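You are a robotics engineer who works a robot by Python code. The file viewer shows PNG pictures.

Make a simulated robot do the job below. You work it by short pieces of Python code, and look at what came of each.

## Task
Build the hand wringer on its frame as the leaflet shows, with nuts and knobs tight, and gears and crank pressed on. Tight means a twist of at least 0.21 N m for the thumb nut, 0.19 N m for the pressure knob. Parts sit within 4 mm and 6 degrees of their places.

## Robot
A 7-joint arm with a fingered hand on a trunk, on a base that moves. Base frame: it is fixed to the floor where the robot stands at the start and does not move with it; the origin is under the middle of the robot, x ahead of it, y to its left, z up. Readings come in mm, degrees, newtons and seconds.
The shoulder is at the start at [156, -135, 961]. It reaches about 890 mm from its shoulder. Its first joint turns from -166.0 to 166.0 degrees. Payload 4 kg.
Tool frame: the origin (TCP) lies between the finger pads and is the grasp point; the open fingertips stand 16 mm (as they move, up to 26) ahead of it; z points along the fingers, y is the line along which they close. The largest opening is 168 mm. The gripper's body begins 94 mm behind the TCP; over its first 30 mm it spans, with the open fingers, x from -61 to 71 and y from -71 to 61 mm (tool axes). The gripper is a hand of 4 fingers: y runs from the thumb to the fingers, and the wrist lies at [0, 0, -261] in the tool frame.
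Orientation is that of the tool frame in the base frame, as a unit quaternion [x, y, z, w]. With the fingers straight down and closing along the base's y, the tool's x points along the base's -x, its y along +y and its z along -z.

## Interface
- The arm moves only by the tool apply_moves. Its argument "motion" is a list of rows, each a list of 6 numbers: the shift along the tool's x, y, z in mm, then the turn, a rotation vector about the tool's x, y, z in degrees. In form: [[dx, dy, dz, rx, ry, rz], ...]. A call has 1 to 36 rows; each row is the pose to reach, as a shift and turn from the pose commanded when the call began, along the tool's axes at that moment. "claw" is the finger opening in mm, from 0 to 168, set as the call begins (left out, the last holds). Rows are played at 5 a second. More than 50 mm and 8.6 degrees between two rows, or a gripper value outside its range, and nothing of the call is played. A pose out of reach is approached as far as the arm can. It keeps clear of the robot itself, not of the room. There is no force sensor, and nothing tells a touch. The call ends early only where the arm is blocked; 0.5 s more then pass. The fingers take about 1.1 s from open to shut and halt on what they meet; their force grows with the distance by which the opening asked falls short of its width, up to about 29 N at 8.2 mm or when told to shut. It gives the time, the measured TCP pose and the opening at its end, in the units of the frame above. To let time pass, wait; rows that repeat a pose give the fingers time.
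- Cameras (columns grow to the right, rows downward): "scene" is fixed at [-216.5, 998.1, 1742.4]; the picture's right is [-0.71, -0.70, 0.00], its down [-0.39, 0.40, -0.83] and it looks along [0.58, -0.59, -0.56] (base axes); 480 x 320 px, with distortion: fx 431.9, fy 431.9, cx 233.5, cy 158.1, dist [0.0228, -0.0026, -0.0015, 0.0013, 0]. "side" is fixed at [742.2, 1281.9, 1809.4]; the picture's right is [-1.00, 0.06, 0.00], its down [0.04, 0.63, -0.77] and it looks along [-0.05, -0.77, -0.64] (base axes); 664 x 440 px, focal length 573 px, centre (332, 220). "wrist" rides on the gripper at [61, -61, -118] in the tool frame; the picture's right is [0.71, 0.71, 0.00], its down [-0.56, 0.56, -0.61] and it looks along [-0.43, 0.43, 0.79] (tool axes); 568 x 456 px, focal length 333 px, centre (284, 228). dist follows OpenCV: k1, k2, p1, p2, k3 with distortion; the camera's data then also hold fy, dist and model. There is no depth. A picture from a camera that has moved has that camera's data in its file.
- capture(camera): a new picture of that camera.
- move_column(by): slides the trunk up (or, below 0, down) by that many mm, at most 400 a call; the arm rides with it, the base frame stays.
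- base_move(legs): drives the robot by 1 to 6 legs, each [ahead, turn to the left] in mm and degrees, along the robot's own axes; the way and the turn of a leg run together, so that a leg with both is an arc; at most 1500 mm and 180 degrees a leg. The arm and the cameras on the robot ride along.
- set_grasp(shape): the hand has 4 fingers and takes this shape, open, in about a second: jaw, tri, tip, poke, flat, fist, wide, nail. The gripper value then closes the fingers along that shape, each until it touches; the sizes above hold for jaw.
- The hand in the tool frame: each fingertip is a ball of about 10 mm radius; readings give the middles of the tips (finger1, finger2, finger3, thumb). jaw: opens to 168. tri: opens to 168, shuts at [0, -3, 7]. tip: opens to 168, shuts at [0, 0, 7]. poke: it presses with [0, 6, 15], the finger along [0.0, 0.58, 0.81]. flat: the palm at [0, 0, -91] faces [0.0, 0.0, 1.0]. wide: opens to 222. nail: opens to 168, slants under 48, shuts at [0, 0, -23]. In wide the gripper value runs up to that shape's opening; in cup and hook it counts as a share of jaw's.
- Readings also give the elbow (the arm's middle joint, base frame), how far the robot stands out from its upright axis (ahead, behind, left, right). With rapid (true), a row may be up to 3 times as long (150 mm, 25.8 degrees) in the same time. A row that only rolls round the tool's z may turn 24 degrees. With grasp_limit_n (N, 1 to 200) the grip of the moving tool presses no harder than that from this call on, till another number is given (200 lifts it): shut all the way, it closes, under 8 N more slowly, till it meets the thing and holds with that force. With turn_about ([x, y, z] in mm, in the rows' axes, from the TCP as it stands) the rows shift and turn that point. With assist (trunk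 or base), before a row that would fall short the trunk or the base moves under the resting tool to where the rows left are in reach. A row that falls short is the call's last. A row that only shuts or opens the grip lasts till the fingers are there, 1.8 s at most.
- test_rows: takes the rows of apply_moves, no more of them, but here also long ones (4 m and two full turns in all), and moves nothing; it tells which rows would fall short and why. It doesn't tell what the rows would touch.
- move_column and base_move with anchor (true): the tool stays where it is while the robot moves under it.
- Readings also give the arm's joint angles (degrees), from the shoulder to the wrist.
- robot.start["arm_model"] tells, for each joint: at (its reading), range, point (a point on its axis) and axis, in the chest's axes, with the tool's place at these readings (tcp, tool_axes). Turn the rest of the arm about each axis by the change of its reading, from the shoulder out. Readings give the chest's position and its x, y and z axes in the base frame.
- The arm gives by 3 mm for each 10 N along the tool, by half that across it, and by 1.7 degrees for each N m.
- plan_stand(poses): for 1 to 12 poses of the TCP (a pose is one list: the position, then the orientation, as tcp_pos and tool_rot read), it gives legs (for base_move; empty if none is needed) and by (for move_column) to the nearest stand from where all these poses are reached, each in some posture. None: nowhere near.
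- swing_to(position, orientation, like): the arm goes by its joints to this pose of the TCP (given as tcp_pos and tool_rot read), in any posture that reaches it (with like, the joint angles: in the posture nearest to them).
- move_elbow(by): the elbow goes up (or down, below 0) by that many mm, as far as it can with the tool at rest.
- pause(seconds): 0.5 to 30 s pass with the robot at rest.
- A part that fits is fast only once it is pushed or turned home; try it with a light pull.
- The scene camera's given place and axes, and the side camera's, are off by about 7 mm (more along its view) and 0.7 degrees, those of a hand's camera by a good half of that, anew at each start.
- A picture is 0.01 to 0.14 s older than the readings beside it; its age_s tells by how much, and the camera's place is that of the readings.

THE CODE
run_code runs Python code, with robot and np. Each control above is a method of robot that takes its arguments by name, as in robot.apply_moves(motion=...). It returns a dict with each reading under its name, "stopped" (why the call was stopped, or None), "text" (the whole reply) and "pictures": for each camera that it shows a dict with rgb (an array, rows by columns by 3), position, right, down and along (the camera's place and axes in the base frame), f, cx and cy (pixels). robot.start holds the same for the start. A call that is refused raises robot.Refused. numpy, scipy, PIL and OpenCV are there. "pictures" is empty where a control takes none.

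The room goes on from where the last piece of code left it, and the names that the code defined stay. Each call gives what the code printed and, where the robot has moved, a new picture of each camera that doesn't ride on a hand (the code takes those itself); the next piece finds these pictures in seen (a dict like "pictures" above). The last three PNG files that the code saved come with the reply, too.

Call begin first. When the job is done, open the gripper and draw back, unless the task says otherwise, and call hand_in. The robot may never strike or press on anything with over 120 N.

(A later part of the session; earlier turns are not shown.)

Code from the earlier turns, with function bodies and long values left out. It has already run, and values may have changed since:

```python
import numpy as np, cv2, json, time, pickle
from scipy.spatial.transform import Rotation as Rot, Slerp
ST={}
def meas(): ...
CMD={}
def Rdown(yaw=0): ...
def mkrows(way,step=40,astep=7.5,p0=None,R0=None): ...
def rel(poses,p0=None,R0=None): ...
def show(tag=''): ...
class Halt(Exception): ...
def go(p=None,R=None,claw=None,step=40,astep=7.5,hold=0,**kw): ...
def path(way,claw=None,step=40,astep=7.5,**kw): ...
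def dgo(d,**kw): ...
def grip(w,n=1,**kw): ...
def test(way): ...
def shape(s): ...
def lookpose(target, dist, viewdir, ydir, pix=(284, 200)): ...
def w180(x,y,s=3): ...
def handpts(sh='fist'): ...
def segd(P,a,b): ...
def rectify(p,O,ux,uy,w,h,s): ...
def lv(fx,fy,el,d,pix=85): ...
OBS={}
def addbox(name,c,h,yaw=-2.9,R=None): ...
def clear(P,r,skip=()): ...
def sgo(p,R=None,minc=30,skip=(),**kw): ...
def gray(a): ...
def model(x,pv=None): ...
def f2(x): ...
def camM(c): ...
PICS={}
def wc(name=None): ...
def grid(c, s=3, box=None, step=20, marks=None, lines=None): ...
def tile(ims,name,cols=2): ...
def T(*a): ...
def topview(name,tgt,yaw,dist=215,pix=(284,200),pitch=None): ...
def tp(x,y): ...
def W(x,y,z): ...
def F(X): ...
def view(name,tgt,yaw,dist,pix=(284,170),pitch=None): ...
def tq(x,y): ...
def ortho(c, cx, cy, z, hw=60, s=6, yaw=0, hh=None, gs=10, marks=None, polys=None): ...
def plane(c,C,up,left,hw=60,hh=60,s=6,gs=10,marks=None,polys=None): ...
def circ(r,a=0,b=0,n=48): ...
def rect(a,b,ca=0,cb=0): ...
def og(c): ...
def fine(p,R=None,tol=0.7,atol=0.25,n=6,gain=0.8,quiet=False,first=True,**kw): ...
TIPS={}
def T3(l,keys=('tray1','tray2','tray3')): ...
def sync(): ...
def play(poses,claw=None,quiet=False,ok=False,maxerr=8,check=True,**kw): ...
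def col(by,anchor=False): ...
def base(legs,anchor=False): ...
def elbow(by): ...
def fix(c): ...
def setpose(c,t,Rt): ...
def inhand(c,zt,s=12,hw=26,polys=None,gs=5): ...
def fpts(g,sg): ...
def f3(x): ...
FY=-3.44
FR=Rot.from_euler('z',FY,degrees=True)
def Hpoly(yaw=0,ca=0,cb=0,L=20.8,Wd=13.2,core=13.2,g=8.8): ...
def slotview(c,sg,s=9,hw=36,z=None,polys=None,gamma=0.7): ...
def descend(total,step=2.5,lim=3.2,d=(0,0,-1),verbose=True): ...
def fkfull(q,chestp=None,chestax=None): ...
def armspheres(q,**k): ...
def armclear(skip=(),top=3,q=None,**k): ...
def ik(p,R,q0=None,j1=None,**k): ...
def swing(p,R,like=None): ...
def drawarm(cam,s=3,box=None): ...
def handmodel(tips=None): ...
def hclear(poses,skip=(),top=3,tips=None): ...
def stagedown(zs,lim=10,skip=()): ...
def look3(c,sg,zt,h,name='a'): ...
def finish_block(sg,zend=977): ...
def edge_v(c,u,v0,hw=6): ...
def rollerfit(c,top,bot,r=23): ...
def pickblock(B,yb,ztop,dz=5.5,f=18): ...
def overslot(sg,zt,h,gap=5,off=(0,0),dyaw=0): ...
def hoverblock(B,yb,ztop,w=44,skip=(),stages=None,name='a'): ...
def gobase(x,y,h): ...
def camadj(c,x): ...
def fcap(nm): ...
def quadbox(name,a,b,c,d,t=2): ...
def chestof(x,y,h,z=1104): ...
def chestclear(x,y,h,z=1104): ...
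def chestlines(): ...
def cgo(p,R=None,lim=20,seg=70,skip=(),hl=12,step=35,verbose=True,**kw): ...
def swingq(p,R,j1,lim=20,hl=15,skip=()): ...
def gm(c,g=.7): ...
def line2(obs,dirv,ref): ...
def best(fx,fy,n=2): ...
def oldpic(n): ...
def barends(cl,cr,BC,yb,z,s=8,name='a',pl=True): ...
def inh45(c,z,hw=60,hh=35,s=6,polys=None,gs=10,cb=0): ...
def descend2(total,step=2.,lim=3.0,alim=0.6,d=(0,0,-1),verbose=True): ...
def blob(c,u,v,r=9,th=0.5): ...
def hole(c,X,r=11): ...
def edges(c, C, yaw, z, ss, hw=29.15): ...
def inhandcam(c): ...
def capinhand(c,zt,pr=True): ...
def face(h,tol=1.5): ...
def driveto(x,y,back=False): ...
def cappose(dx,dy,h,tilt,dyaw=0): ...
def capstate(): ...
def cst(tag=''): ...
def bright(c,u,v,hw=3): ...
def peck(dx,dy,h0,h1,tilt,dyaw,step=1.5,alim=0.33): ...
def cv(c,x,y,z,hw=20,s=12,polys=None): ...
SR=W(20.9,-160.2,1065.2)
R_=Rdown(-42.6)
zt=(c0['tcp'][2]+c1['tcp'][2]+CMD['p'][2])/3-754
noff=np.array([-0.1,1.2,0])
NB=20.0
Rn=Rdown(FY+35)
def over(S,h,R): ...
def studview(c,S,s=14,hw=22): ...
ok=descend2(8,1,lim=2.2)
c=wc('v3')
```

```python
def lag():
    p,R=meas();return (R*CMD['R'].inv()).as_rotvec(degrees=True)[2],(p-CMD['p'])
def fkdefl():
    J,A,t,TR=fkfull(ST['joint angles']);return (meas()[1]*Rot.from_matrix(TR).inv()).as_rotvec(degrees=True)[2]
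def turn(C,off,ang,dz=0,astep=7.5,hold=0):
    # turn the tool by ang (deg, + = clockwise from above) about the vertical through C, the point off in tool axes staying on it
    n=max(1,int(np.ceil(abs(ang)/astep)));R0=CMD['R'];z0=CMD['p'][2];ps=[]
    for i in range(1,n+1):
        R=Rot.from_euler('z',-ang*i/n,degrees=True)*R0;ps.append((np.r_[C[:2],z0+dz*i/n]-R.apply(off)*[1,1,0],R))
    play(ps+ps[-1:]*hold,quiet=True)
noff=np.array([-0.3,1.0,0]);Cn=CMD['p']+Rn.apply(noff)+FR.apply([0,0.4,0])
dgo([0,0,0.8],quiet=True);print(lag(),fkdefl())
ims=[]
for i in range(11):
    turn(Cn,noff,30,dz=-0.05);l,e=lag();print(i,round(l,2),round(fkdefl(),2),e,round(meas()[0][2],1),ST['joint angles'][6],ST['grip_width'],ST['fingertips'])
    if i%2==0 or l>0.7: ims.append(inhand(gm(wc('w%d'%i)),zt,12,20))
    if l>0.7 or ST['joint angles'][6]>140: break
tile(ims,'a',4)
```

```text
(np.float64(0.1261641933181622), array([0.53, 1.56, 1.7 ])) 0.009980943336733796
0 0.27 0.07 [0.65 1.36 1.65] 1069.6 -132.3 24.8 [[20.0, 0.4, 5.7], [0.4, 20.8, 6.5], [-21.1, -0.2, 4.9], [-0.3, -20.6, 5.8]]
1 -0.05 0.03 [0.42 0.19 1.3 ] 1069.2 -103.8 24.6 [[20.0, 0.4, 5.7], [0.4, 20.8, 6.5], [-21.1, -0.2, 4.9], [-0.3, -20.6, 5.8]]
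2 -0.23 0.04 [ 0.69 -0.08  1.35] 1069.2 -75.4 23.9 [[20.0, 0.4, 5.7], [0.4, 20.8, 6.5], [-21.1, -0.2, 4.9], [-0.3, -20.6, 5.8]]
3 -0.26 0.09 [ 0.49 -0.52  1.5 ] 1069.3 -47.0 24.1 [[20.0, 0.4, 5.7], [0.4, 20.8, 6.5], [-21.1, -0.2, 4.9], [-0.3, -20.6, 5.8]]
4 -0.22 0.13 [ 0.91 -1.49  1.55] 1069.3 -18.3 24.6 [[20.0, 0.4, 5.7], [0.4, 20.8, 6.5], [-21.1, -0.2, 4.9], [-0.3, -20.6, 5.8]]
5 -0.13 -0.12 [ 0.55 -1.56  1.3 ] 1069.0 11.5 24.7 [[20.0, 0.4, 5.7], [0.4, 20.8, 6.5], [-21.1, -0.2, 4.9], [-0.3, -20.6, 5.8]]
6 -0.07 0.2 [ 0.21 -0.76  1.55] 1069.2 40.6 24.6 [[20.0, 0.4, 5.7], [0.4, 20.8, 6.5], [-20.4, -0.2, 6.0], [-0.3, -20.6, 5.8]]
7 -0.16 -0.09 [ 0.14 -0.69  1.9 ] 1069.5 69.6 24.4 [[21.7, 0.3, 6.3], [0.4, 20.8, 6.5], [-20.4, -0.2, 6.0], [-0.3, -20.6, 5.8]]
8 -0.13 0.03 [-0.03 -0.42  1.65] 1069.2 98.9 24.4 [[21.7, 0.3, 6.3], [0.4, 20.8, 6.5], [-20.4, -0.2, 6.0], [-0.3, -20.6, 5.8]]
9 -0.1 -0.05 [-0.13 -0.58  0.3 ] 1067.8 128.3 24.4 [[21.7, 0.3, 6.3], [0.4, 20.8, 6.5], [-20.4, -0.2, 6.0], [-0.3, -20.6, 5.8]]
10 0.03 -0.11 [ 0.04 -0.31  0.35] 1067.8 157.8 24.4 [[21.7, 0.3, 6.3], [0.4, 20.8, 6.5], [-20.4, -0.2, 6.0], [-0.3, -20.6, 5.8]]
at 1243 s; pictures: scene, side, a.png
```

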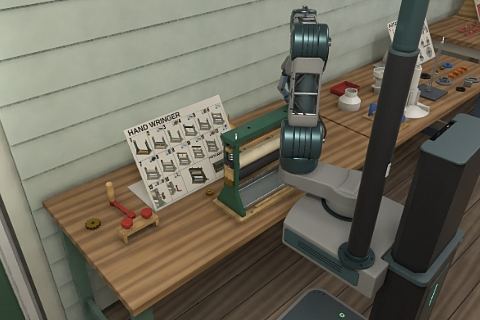

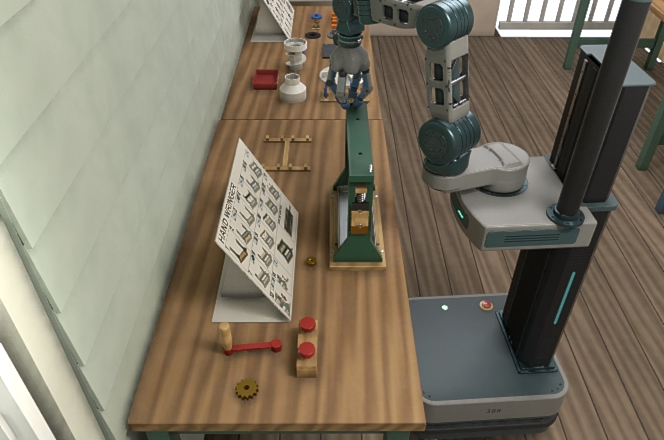

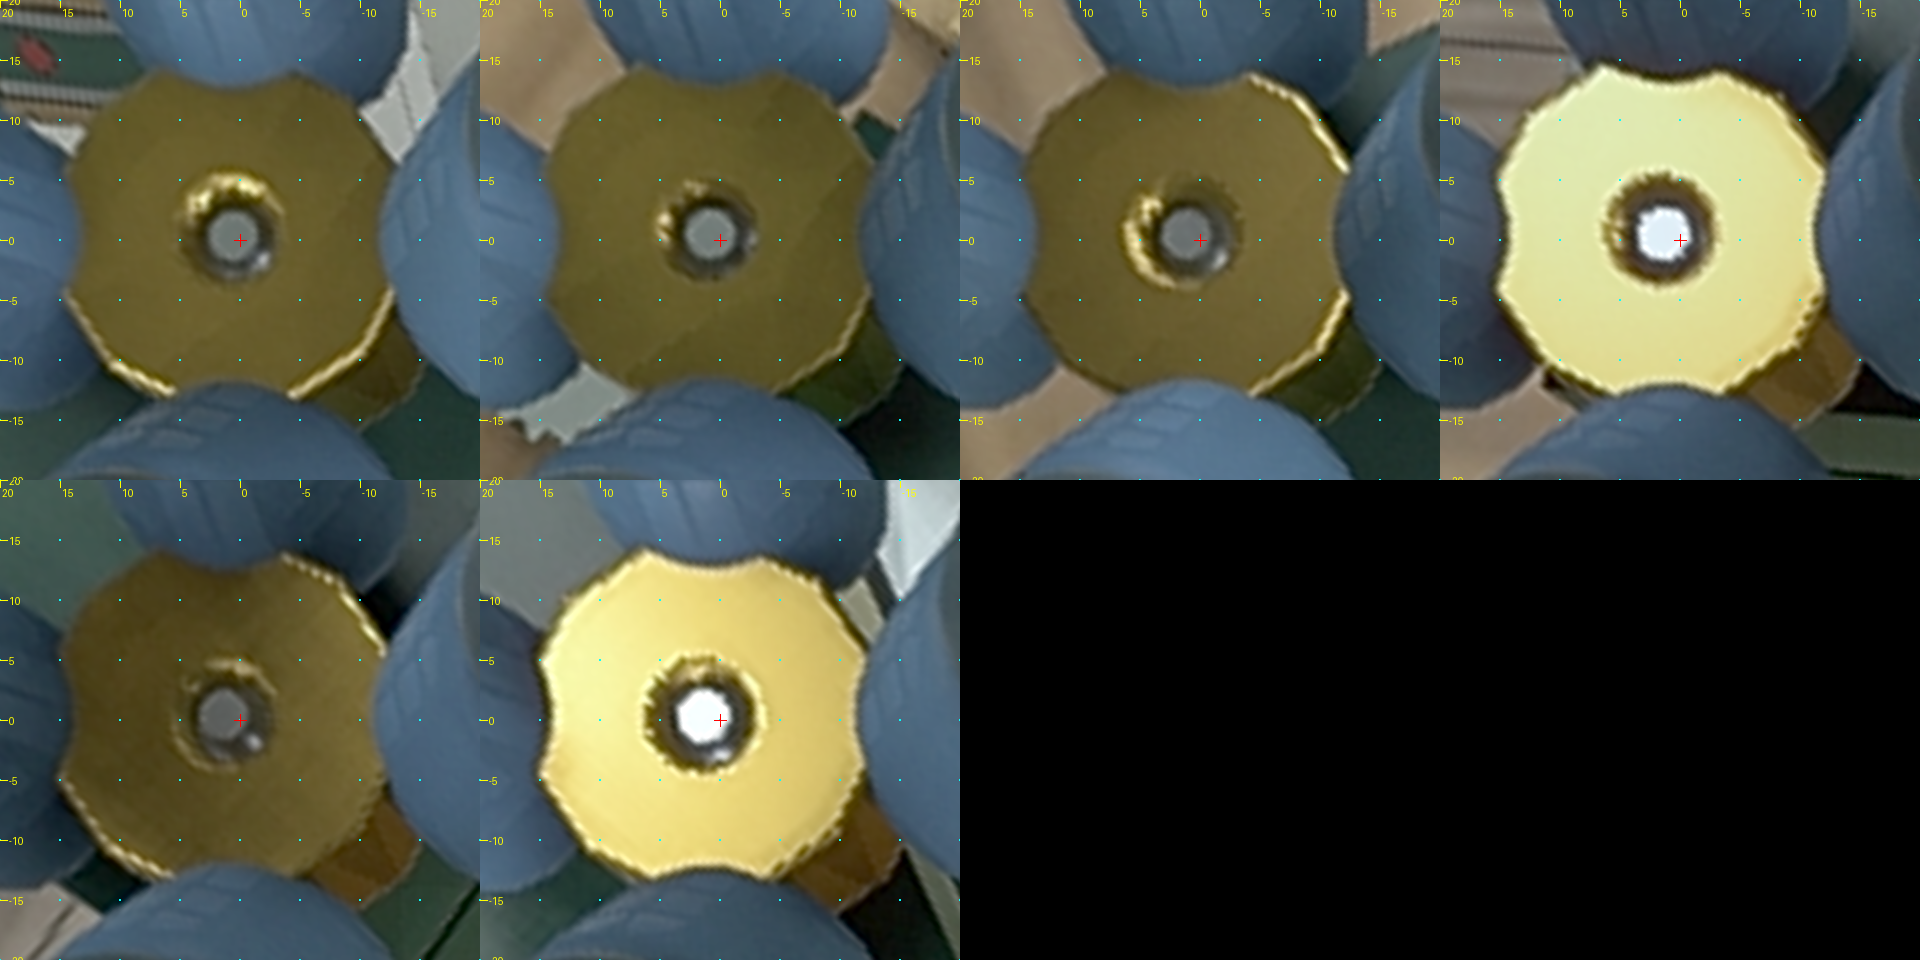

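```python
def regrip(C,z,back=330,w=42,f=12):
    grip(w,3,quiet=True)
    go(np.r_[C[:2],z+1.5],quiet=True)
    turn(C,np.zeros(3),-back,astep=22)
    go(np.r_[C[:2],z],quiet=True,hold=1)
    c=wc('rg')
    grip(0,3,quiet=True,grasp_limit_n=f);return c
def run(C,off,n=11,ang=30,dz=-0.05,lim=0.6,every=2,zt=3.7,hw=20,s=12):
    ims=[];ls=[]
    for i in range(n):
        turn(C,off,ang,dz=dz,astep=7.5 if np.abs(off).max()>0 else 15);l,e=lag();ls.append(l)
        print(i,round(l,2),round(fkdefl(),2),e,round(meas()[0][2],1),ST['joint angles'][6],ST['grip_width'])
        if i%every==0 or l>lim: ims.append(inhand(gm(wc('w%d'%i)),zt,s,hw))
        if l>lim or ST['joint angles'][6]>168-ang: break
    return ims,ls
Cn=SR.copy()
c=regrip(Cn,1068.0);print(ST['fingertips'],ST['joint angles'])
ims,ls=run(Cn,np.zeros(3))
tile([inhand(gm(c),zt,12,20,[circ(14.5),circ(4)])]+ims,'a',4)
```

```text
[[21.3, 0.2, 5.6], [-0.2, 22.2, 6.0], [-21.9, -0.1, 5.5], [-0.1, -22.3, 6.7]] [15.5, 23.6, -9.0, 113.6, 0.4, 75.4, -160.8]
0 -0.18 -0.01 [ 0.29  0.09 -0.45] 1067.5 -132.5 26.0
1 -0.16 -0.1 [ 0.29 -0.01 -0.4 ] 1067.5 -104.3 26.0
2 -0.48 0.0 [ 0.09  0.09 -0.65] 1067.2 -75.0 25.4
3 -0.26 -0.16 [ 0.19  0.19 -0.7 ] 1067.1 -46.3 26.0
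4 0.19 0.07 [ 0.79  1.09 -0.35] 1067.4 -18.2 26.2
5 0.02 0.1 [ 1.09  0.89 -0.5 ] 1067.2 11.2 26.9
6 0.04 0.13 [ 1.19  0.59 -0.05] 1067.6 40.5 26.6
7 -0.05 0.14 [ 0.99 -1.21  0.4 ] 1068.0 69.9 25.9
8 0.19 -0.02 [ 0.69 -1.31  0.35] 1067.9 99.2 26.0
9 -0.1 0.12 [ 0.69 -1.31  0.3 ] 1067.8 129.3 26.3
10 -0.12 -0.03 [ 0.59 -1.21  0.35] 1067.8 158.4 26.3
at 1262 s; pictures: scene, side, a.png
```

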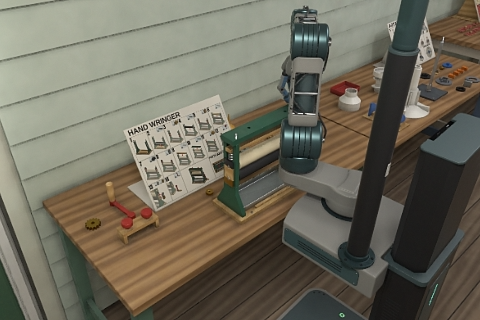

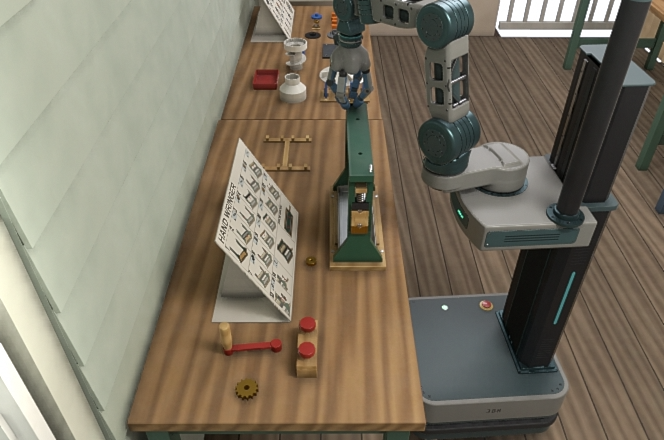

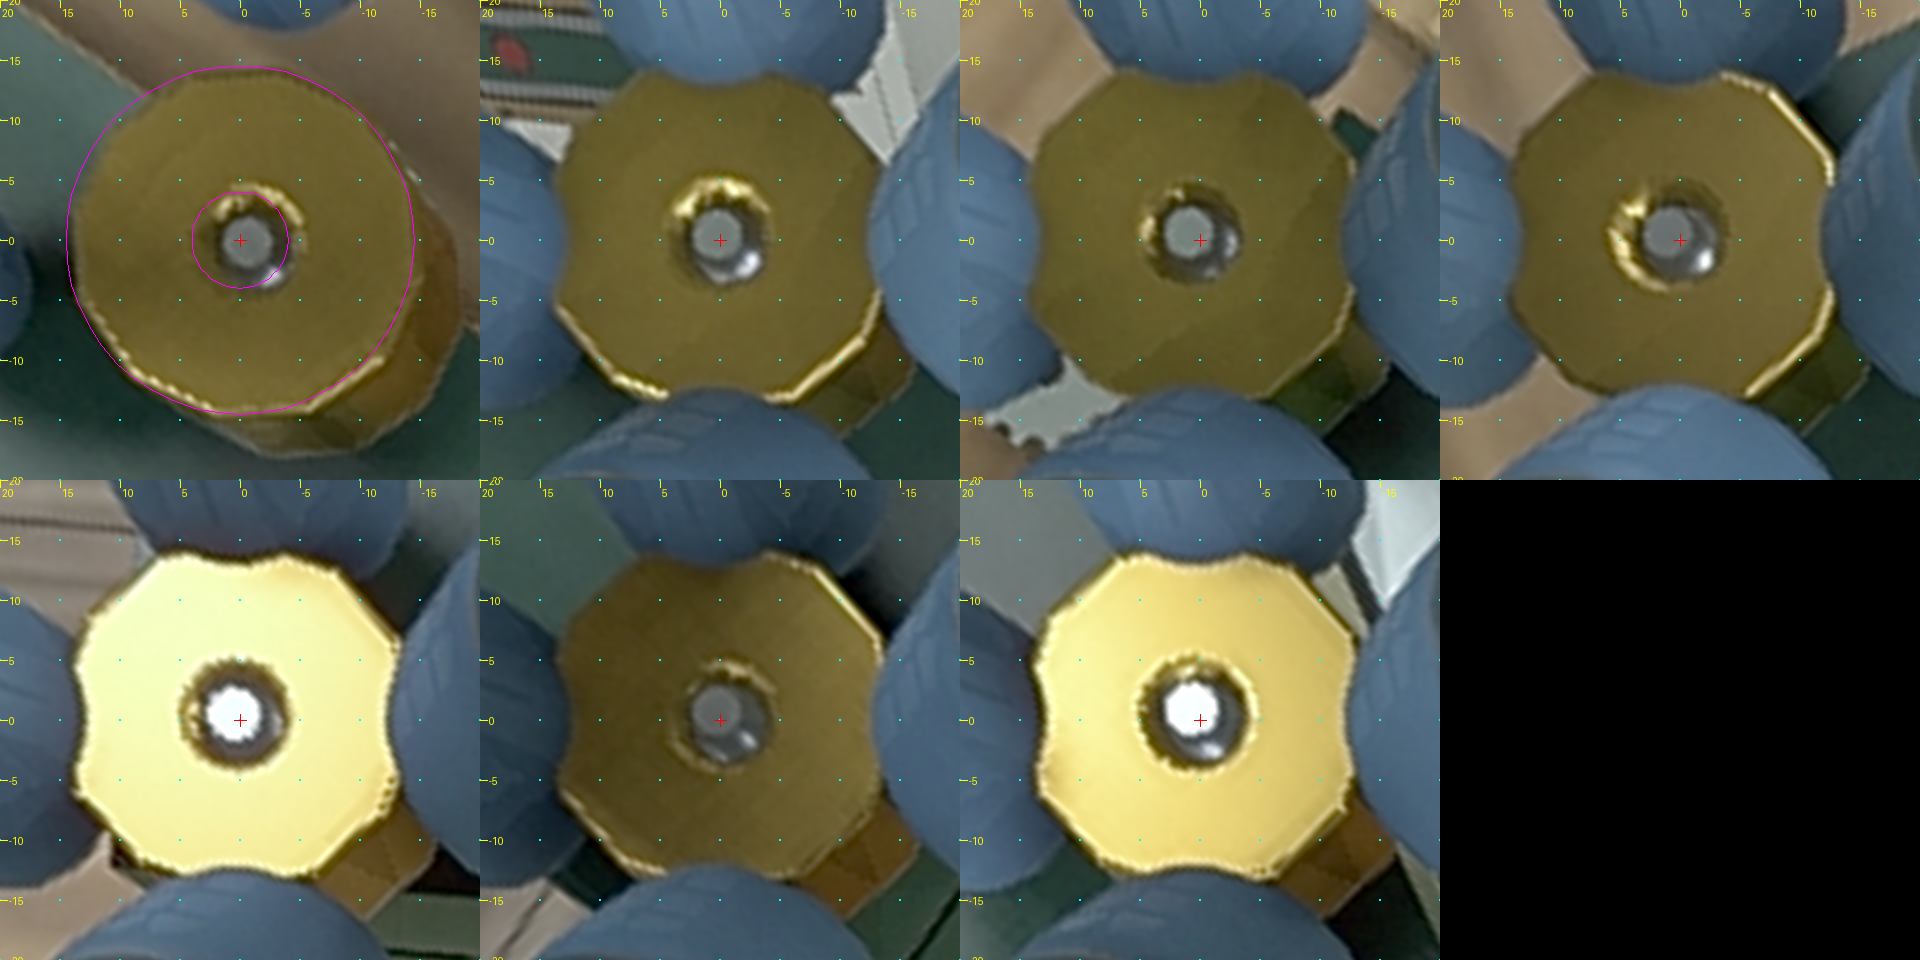

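```python
c=regrip(Cn,1067.6);print(ST['fingertips'],ST['joint angles'])
ims,ls=run(Cn,np.zeros(3),n=13,ang=25,every=1,s=9,dz=-0.04)
tile([inhand(gm(c),zt,9,20,[circ(14.5),circ(4)])]+ims,'a',5)
```

```text
[[22.2, 0.1, 5.4], [-0.5, 22.6, 5.5], [-22.6, 0.4, 6.7], [0.0, -22.0, 5.4]] [14.9, 24.2, -8.7, 113.1, 0.6, 75.7, -160.9]
0 -0.02 -0.03 [ 1.39 -0.41  1.34] 1068.9 -137.2 27.2
1 -0.2 0.01 [ 0.69 -0.91  0.18] 1067.7 -113.1 27.2
2 -0.14 0.05 [ 0.69 -1.21  0.32] 1067.8 -89.8 27.2
3 -0.37 0.03 [ 0.39 -1.11  0.46] 1067.9 -65.6 25.9
4 -0.12 0.18 [ 0.29 -1.11  0.2 ] 1067.6 -41.8 26.8
5 -0.12 0.07 [ 0.29 -1.11  0.64] 1068.0 -17.8 26.1
6 -0.2 -0.01 [0.19 1.19 0.78] 1068.1 6.2 26.8
7 0.15 0.03 [0.19 1.39 0.92] 1068.2 30.3 26.8
8 -0.23 0.04 [0.29 1.49 0.86] 1068.1 54.8 26.8
9 -0.35 0.11 [0.39 1.59 0.9 ] 1068.1 79.3 26.9
10 -0.16 0.09 [0.39 1.59 0.84] 1068.0 103.7 26.8
11 -0.1 0.06 [0.49 1.59 0.68] 1067.8 128.3 26.8
12 -0.39 -0.12 [0.69 1.69 0.82] 1067.9 153.0 26.1
at 1282 s; pictures: scene, side, a.png
```

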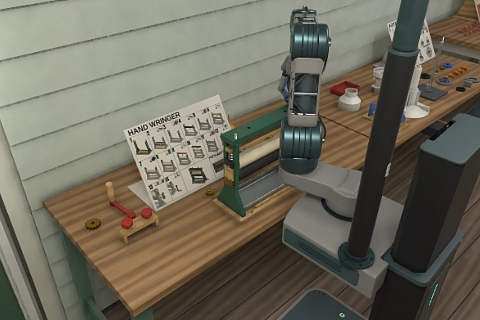

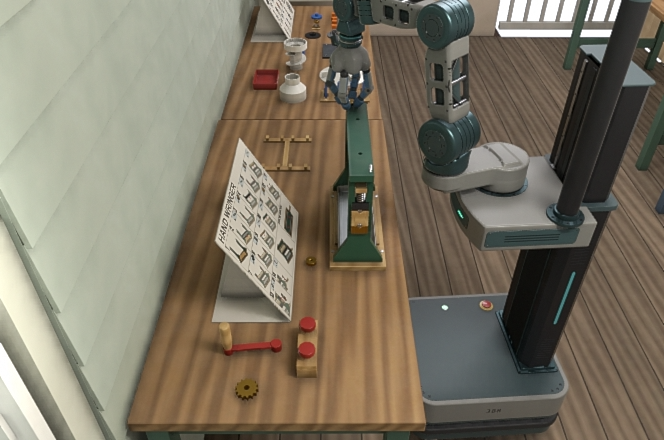

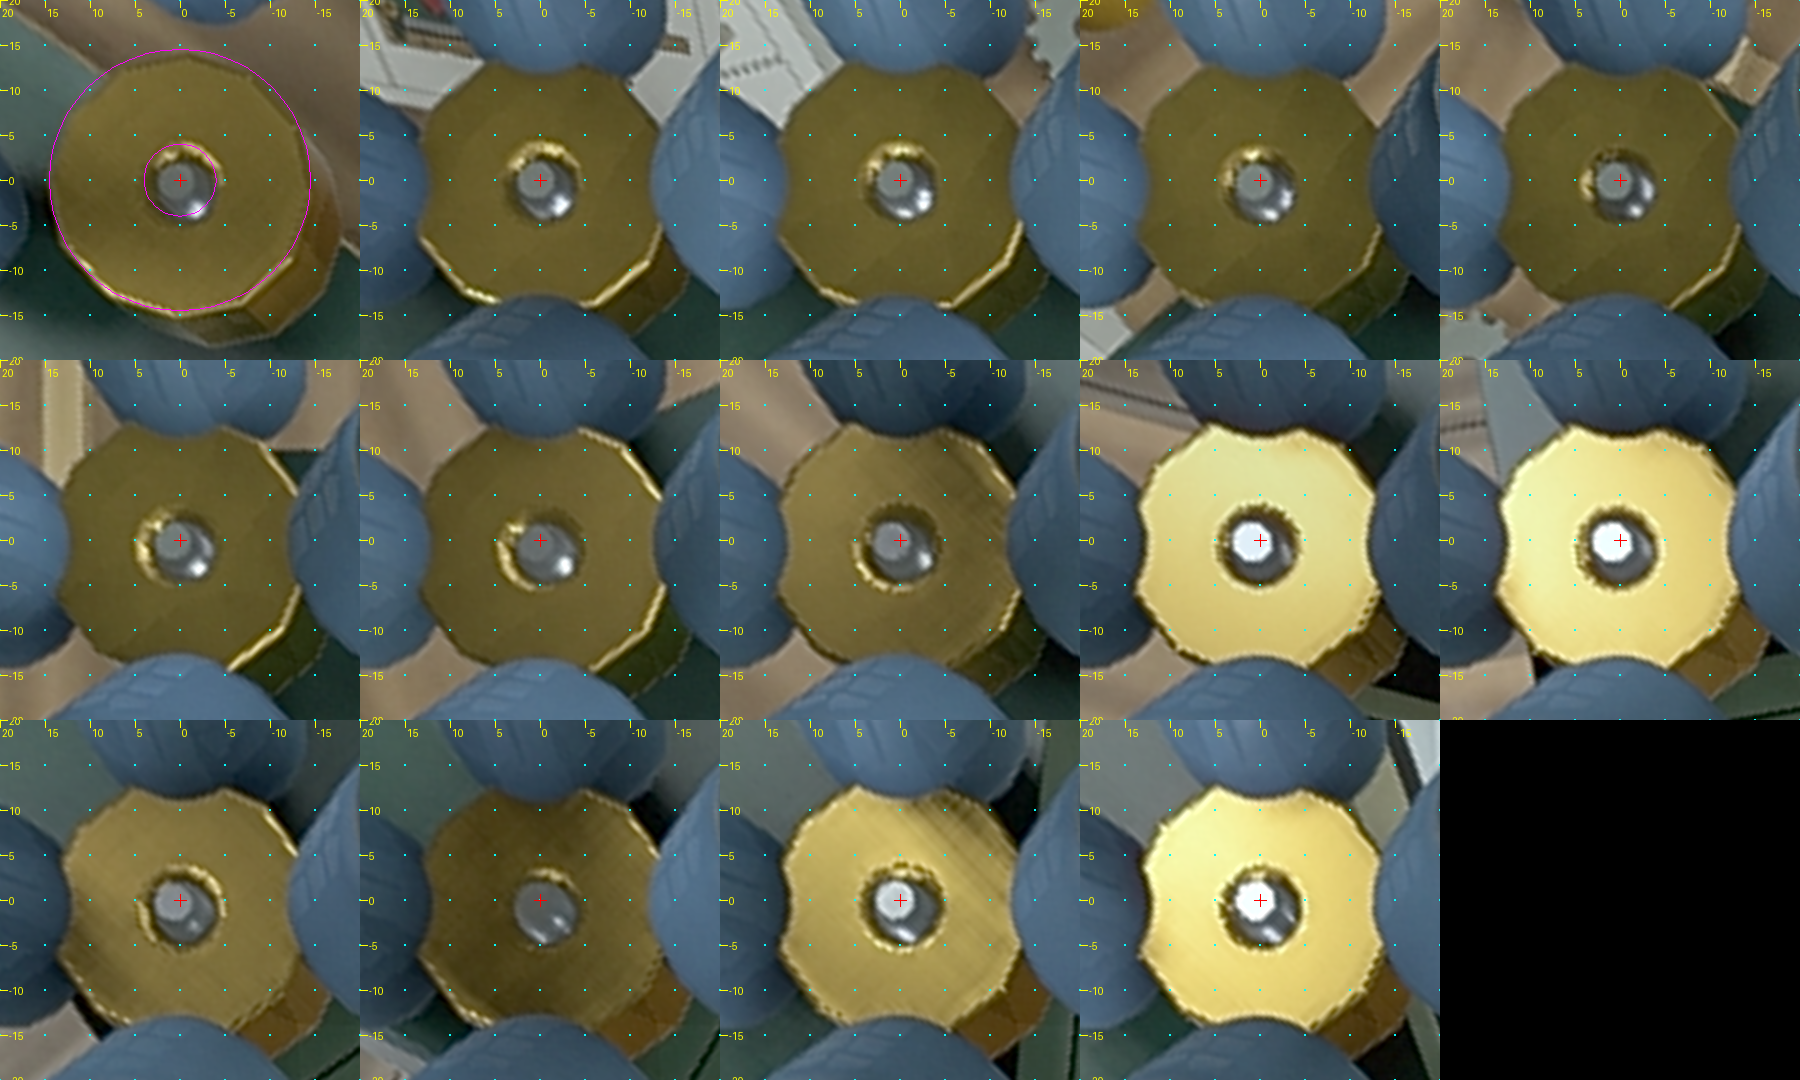

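```python
c=regrip(Cn,1066.4,back=325);print(ST['fingertips'],ST['joint angles'])
ims,ls=run(Cn,np.zeros(3),n=13,ang=25,every=1,s=9,dz=-0.02)
tile([inhand(gm(c),zt,9,20,[circ(14.5),circ(4)])]+ims,'a',5)
```

```text
[[20.5, -0.3, 6.4], [0.6, 20.8, 5.9], [-20.5, 0.3, 5.8], [0.3, -21.7, 6.6]] [14.3, 25.5, -8.9, 113.8, 0.2, 75.1, -161.1]
0 0.21 0.15 [-0.51 -0.71  0.62] 1067.0 -138.1 23.4
1 -0.09 -0.03 [-0.21 -0.51  0.74] 1067.1 -114.4 23.4
2 0.01 -0.15 [-0.01 -0.51  0.56] 1066.9 -90.7 23.4
3 -0.05 0.12 [1.39 0.09 1.48] 1067.8 -66.4 23.4
4 0.12 -0.01 [1.59 0.09 1.3 ] 1067.6 -42.6 23.5
5 0.03 0.01 [ 1.89 -0.11  1.22] 1067.5 -18.4 23.5
6 -0.2 0.08 [0.99 0.39 0.24] 1066.5 6.0 23.5
7 0.15 0.01 [ 0.99 -0.01  0.26] 1066.5 30.0 23.5
8 0.0 -0.01 [ 2.09 -0.81  0.08] 1066.3 54.8 23.5
9 -0.1 0.1 [ 1.89 -0.91  0.2 ] 1066.4 79.5 23.4
10 0.1 0.09 [ 0.59 -1.11  1.12] 1067.3 103.8 23.4
11 -0.1 0.08 [ 0.39 -0.91  1.04] 1067.2 128.4 24.0
12 0.18 -0.04 [ 0.29 -0.91  1.16] 1067.3 152.6 24.0
at 1303 s; pictures: scene, side, a.png
```

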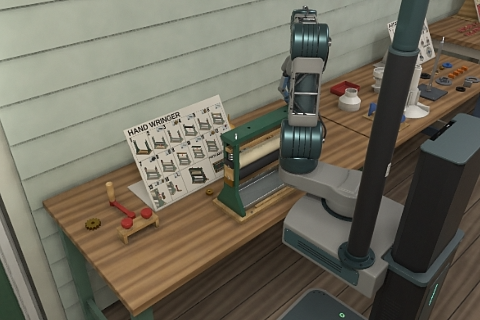

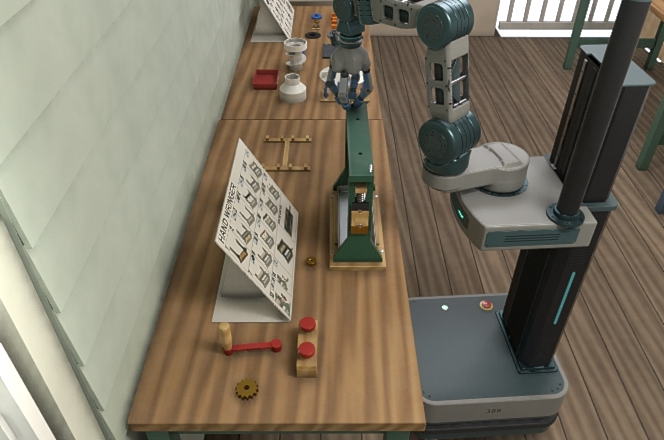

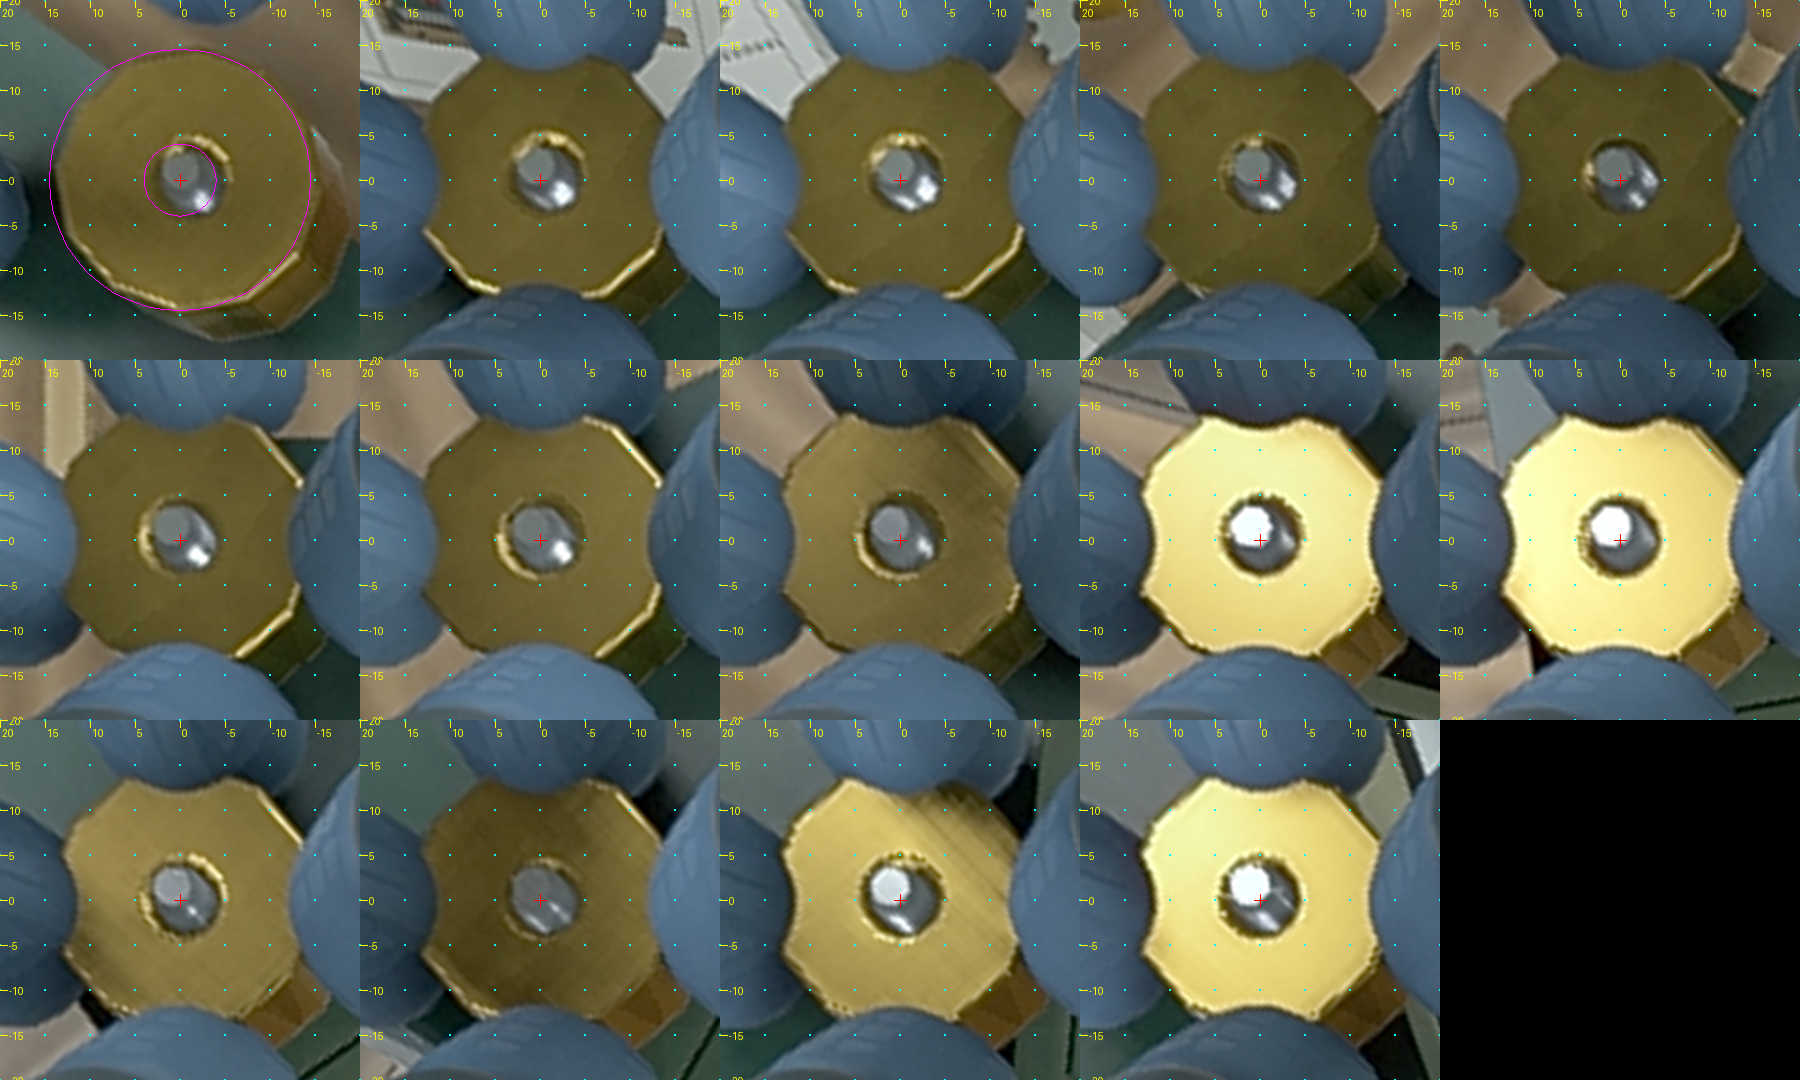

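```python
def quietrun(C,n=13,ang=25,dz=-0.02,lim=0.5,zt=3.7,hw=20,s=9):
    ls=[];es=[]
    for i in range(n):
        turn(C,np.zeros(3),ang,dz=dz,astep=13);l,e=lag();ls.append(round(float(l),2));es.append(e)
        if l>lim or ST['joint angles'][6]>169-ang: break
    print(ls,'e',np.mean(es,0),'z',round(CMD['p'][2],1),'q7',ST['joint angles'][6],'w',ST['grip_width'],'fk',round(fkdefl(),2))
    return ls[-1]>lim,inhand(gm(wc('w')),zt,s,hw)
ims=[]
for cyc in range(3):
    c=regrip(Cn,1066.2,back=325)
    t_,im=quietrun(Cn);ims+=[inhand(gm(c),zt,9,20,[circ(14.5),circ(4)]),im]
    if t_: break
tile(ims,'a',4)
```

```text
[-0.02, 0.14, -0.25, 0.04, 0.2, 0.19, -0.31, 0.03, 0.35, 0.37, 0.61] e [0.88 0.63 0.86] z 1066.0 q7 103.6 w 23.2 fk -0.19
at 1322 s; pictures: scene, side, a.png
```

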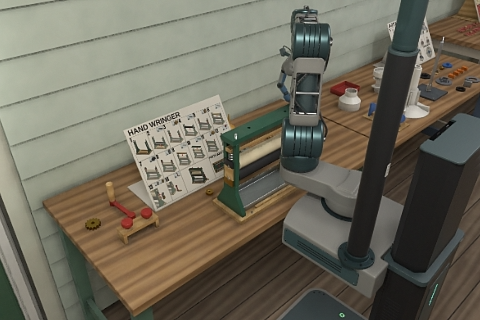

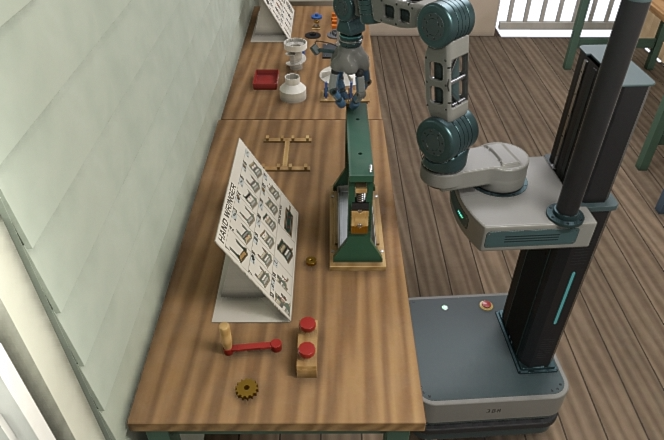

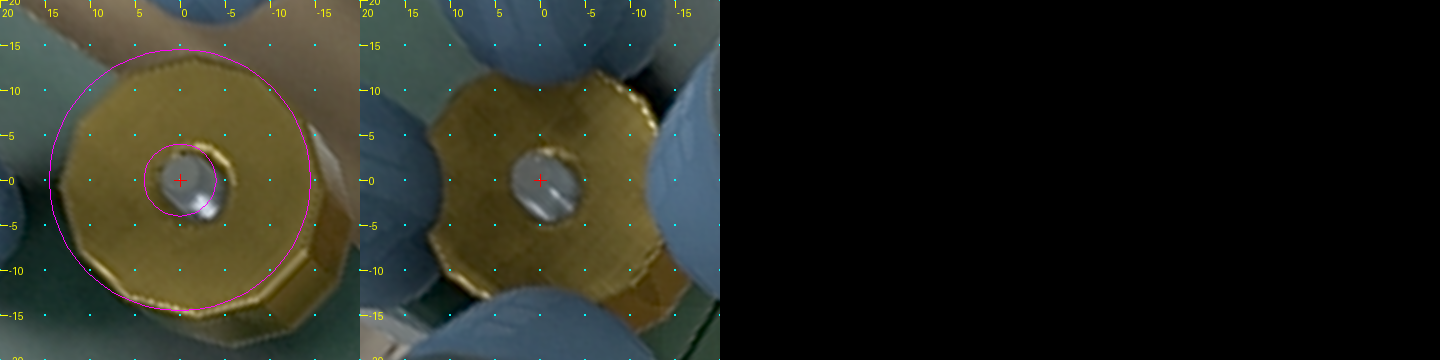

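```python
ims=[inhand(gm(PICS['w']),4.5,12,20)]
for i in range(3):
    turn(Cn,np.zeros(3),6,hold=1);l,e=lag();print(round(l,2),round(fkdefl(),2),e,ST['joint angles'][6],ST['grip_width'],ST['fingertips'])
    ims.append(inhand(gm(wc('w%d'%i)),4.5,12,20))
    if l>0.9: break
tile(ims,'a',4)
```

```text
0.54 -0.06 [0.79 0.29 0.62] 109.7 23.2 [[20.1, -0.1, 7.0], [0.0, 21.5, 5.7], [-21.2, -0.3, 5.4], [0.1, -21.2, 7.6]]
0.55 -0.03 [0.79 0.29 0.52] 115.6 23.2 [[20.1, -0.1, 7.0], [0.0, 21.5, 5.7], [-21.2, -0.3, 5.4], [0.1, -21.2, 7.6]]
0.52 -0.07 [0.69 0.39 0.62] 121.5 23.2 [[20.8, 0.1, 7.0], [0.0, 21.5, 5.7], [-21.2, -0.3, 5.4], [0.1, -21.2, 7.6]]
at 1324 s; pictures: scene, side, a.png
```

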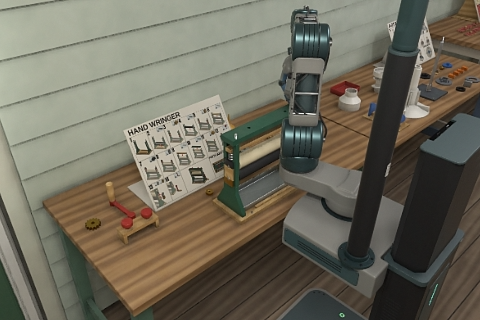

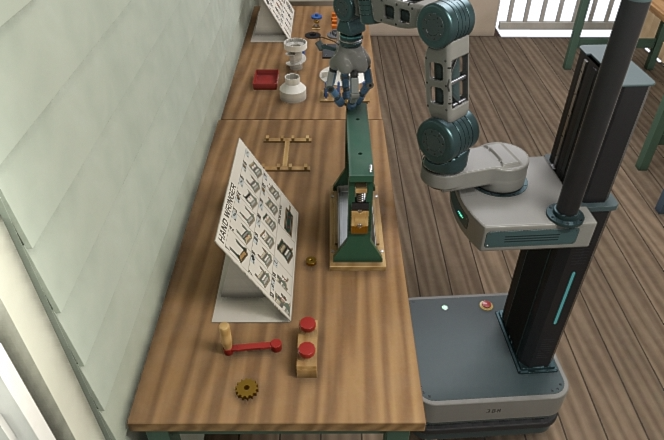

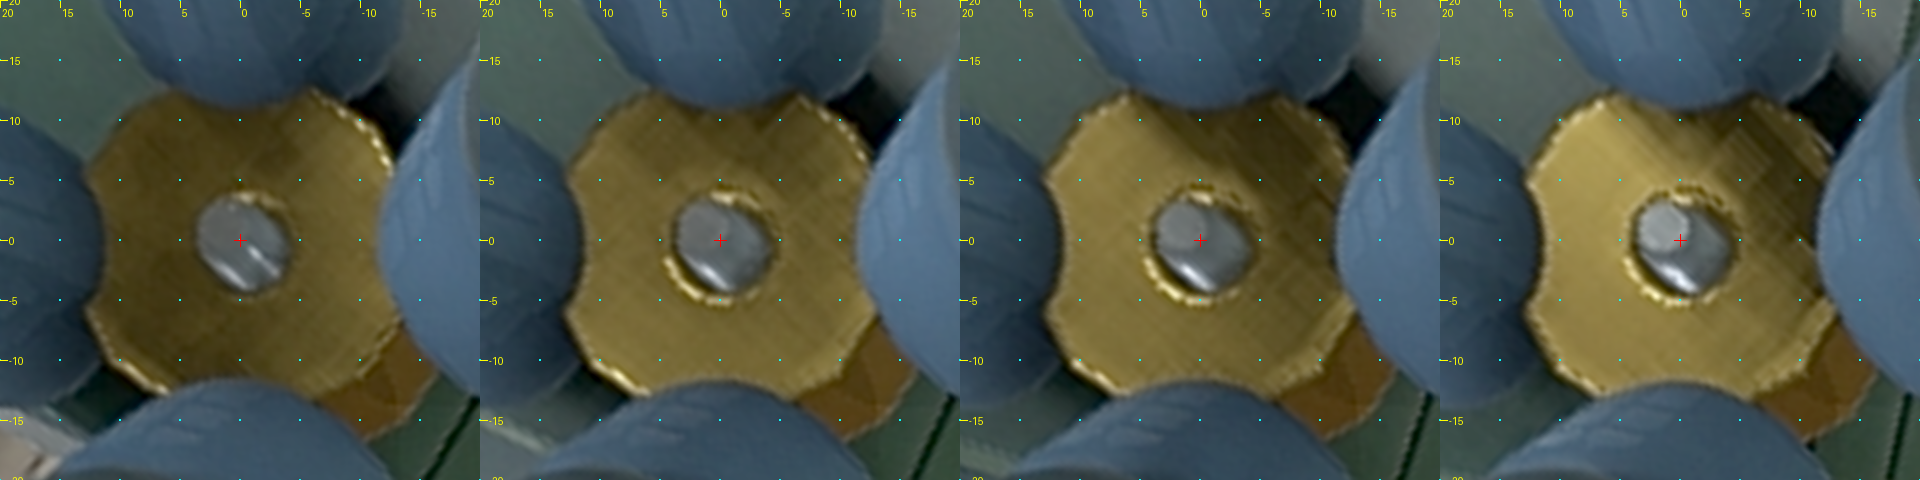

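```python
ims=[]
for i in range(4):
    turn(Cn,np.zeros(3),9,hold=1);l,e=lag();print(round(l,2),round(fkdefl(),2),e,ST['joint angles'][6],ST['grip_width'],ST['fingertips'])
    ims.append(inhand(gm(wc('w%d'%i)),4.5,12,20))
    if l>0.85: break
tile(ims,'a',4)
```

```text
0.76 -0.04 [0.79 0.09 0.72] 130.1 23.1 [[19.2, -0.6, 6.9], [0.0, 21.5, 5.7], [-20.9, 0.5, 6.0], [0.1, -21.2, 7.6]]
0.77 -0.13 [0.69 0.19 0.82] 138.9 23.0 [[19.2, -0.6, 6.9], [0.3, 20.6, 7.1], [-20.9, 0.5, 6.0], [0.1, -21.2, 7.6]]
0.94 -0.16 [0.59 0.09 0.92] 147.6 23.0 [[20.7, 0.0, 7.3], [0.3, 20.6, 7.1], [-20.9, 0.5, 6.0], [0.1, -21.2, 7.6]]
at 1326 s; pictures: scene, side, a.png
```

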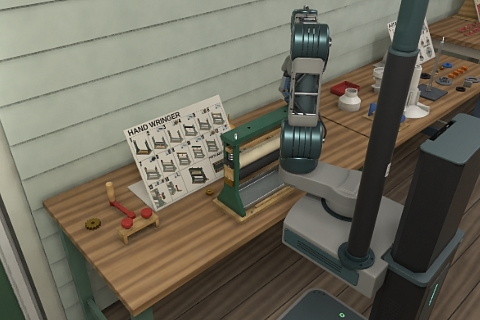

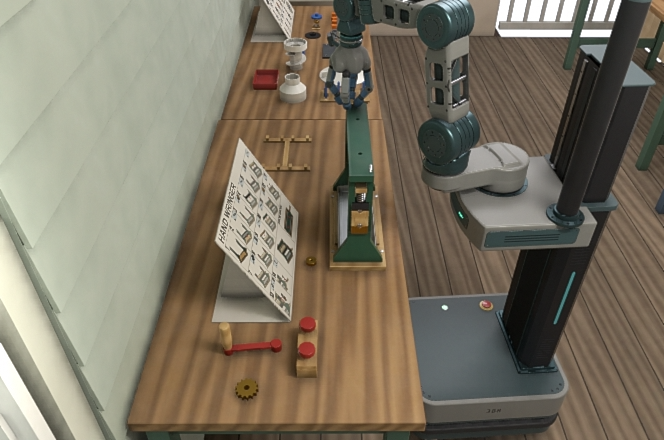

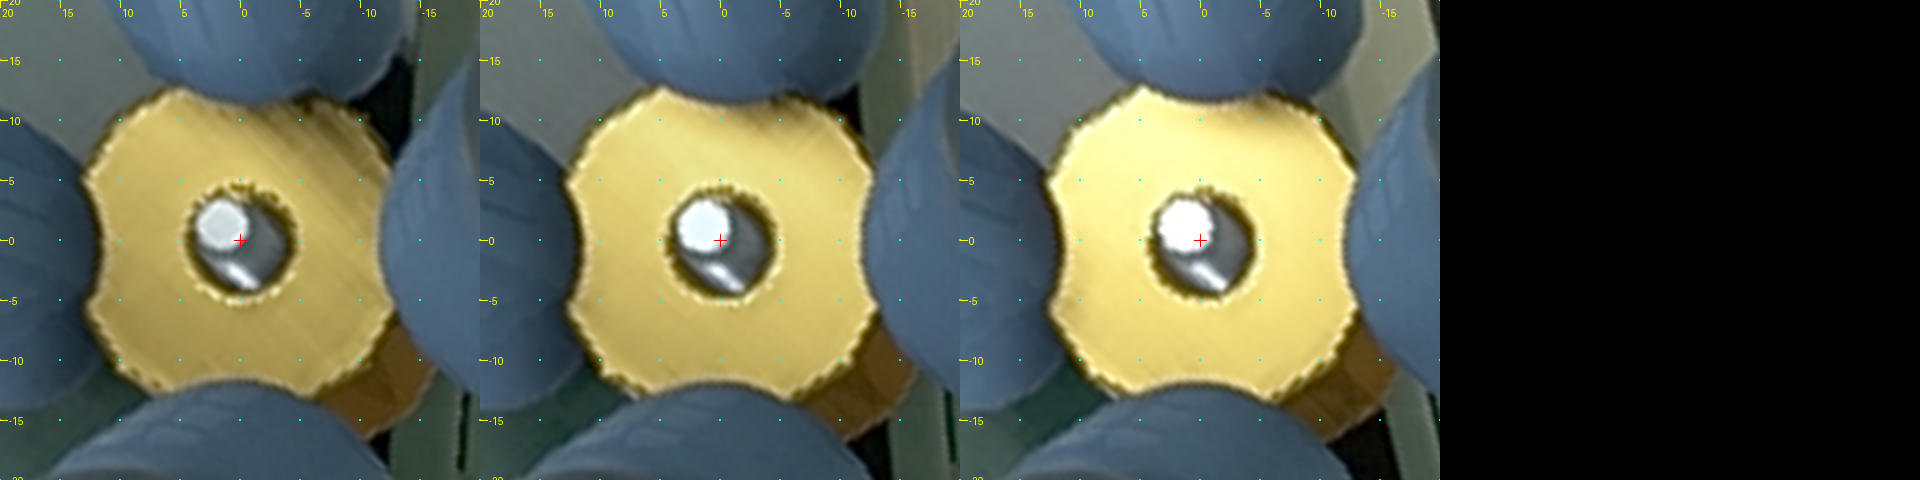

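```python
grip(44,4,quiet=True);print(lag(),ST['joint angles'][6])
dgo([0,0,40],step=10,quiet=True)
turn(SR,np.zeros(3),-240,astep=22)
c=wc('x1');print(ST['joint angles'])
addbox('nutR',SR-[0,0,9],[15,15,9])
N1=np.array([725,160,754.])
for st in [(160.6,70,0.4),(200,250,0),(240,300,0),(200,350,0),(250,330,-20)]:
    k=chestof(*st);print(st,chestclear(*st))
    for j in (-40,-20,0):
        q,e=ik(N1+[0,0,3],Rdown(-48.6),q0=[-30,40,40,100,0,30,-60],j1=j,**k);print('  ',q.round(),round(e,1),armclear(q=q,**k))
for yw in (-48.6,-138.6,41.4): print(hclear([(N1+[0,0,z],Rdown(yw)) for z in range(3,350,10)],skip=('table','nut1'),tips=TIPS['jaw',45],top=4))
tile([grid(gm(c),1.7,step=50)],'a',1)
```

```text
(np.float64(0.2082259870699898), array([0.29, 0.79, 1.62])) 148.4
[7.6, 36.2, -7.2, 104.1, -1.7, 83.1, -83.8]
(160.6, 70, 0.4) [('table', 156)]
   [-40.  43.  47. 106.   0.  27. -44.] 0.0 [('cap', 5), ('postL', 16), ('bar', 40)]
   [-20.  15.  44. 114.   0.  23. -36.] 0.0 [('cap', 11), ('postL', 22), ('bar', 46)]
   [ -0. -14.  44. 114.   0.  22. -27.] 0.0 [('cap', 13), ('postL', 24), ('bar', 48)]
(200, 250, 0) [('table', 135)]
   [-40.  70.  49. 102.   0.  29. -72.] 0.0 [('cap', 7), ('postL', 19), ('bar', 41)]
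   [-20.  45.  43. 116.   0.  21. -67.] 0.0 [('cap', 15), ('postL', 26), ('bar', 50)]
   [ -0.  17.  40. 123.   0.  17. -58.] 0.0 [('cap', 20), ('postL', 30), ('bar', 55)]
(240, 300, 0) [('table', 112)]
   [-40.  80.  48. 104.   0.  28. -81.] 0.0 [('cap', 13), ('postL', 24), ('bar', 46)]
   [-20.  56.  42. 118.   0.  20. -78.] 0.0 [('cap', 20), ('postL', 32), ('bar', 54)]
   [ -0.  28.  38. 128.   0.  14. -70.] 0.0 [('cap', 25), ('postL', 36), ('bar', 57)]
(200, 350, 0) [('table', 140)]
   [-40.  81.  57.  83.   0.  39. -83.] 0.0 [('cap', 4), ('postL', 16), ('bar', 35)]
   [-20.  59.  49. 101.   0.  30. -80.] 0.0 [('cap', 11), ('postL', 22), ('bar', 44)]
   [ -0.  32.  44. 113.   0.  23. -74.] 0.0 [('cap', 15), ('postL', 26), ('bar', 49)]
(250, 330, -20) [('table', 102)]
   [-40.  58.  42. 118.   0.  20. -80.] 0.0 [('cap', 21), ('postL', 32), ('bar', 55)]
   [-20.  31.  38. 128.   0.  14. -72.] 0.0 [('cap', 26), ('postL', 37), ('bar', 57)]
   [ -0.  -1.  37. 132.   0.  11. -61.] 0.0 [('cap', 27), ('postL', 38), ('bar', 59)]
[('postL', -9), ('cap', -8), ('blkL', 0), ('bar', 2)]
[('leaf', 6), ('leaffoot', 8), ('fbase', 17), ('tray', 25)]
[('leaf', 5), ('leaffoot', 7), ('fbase', 17), ('tray', 25)]
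at 1333 s; pictures: scene, side, a.png
```

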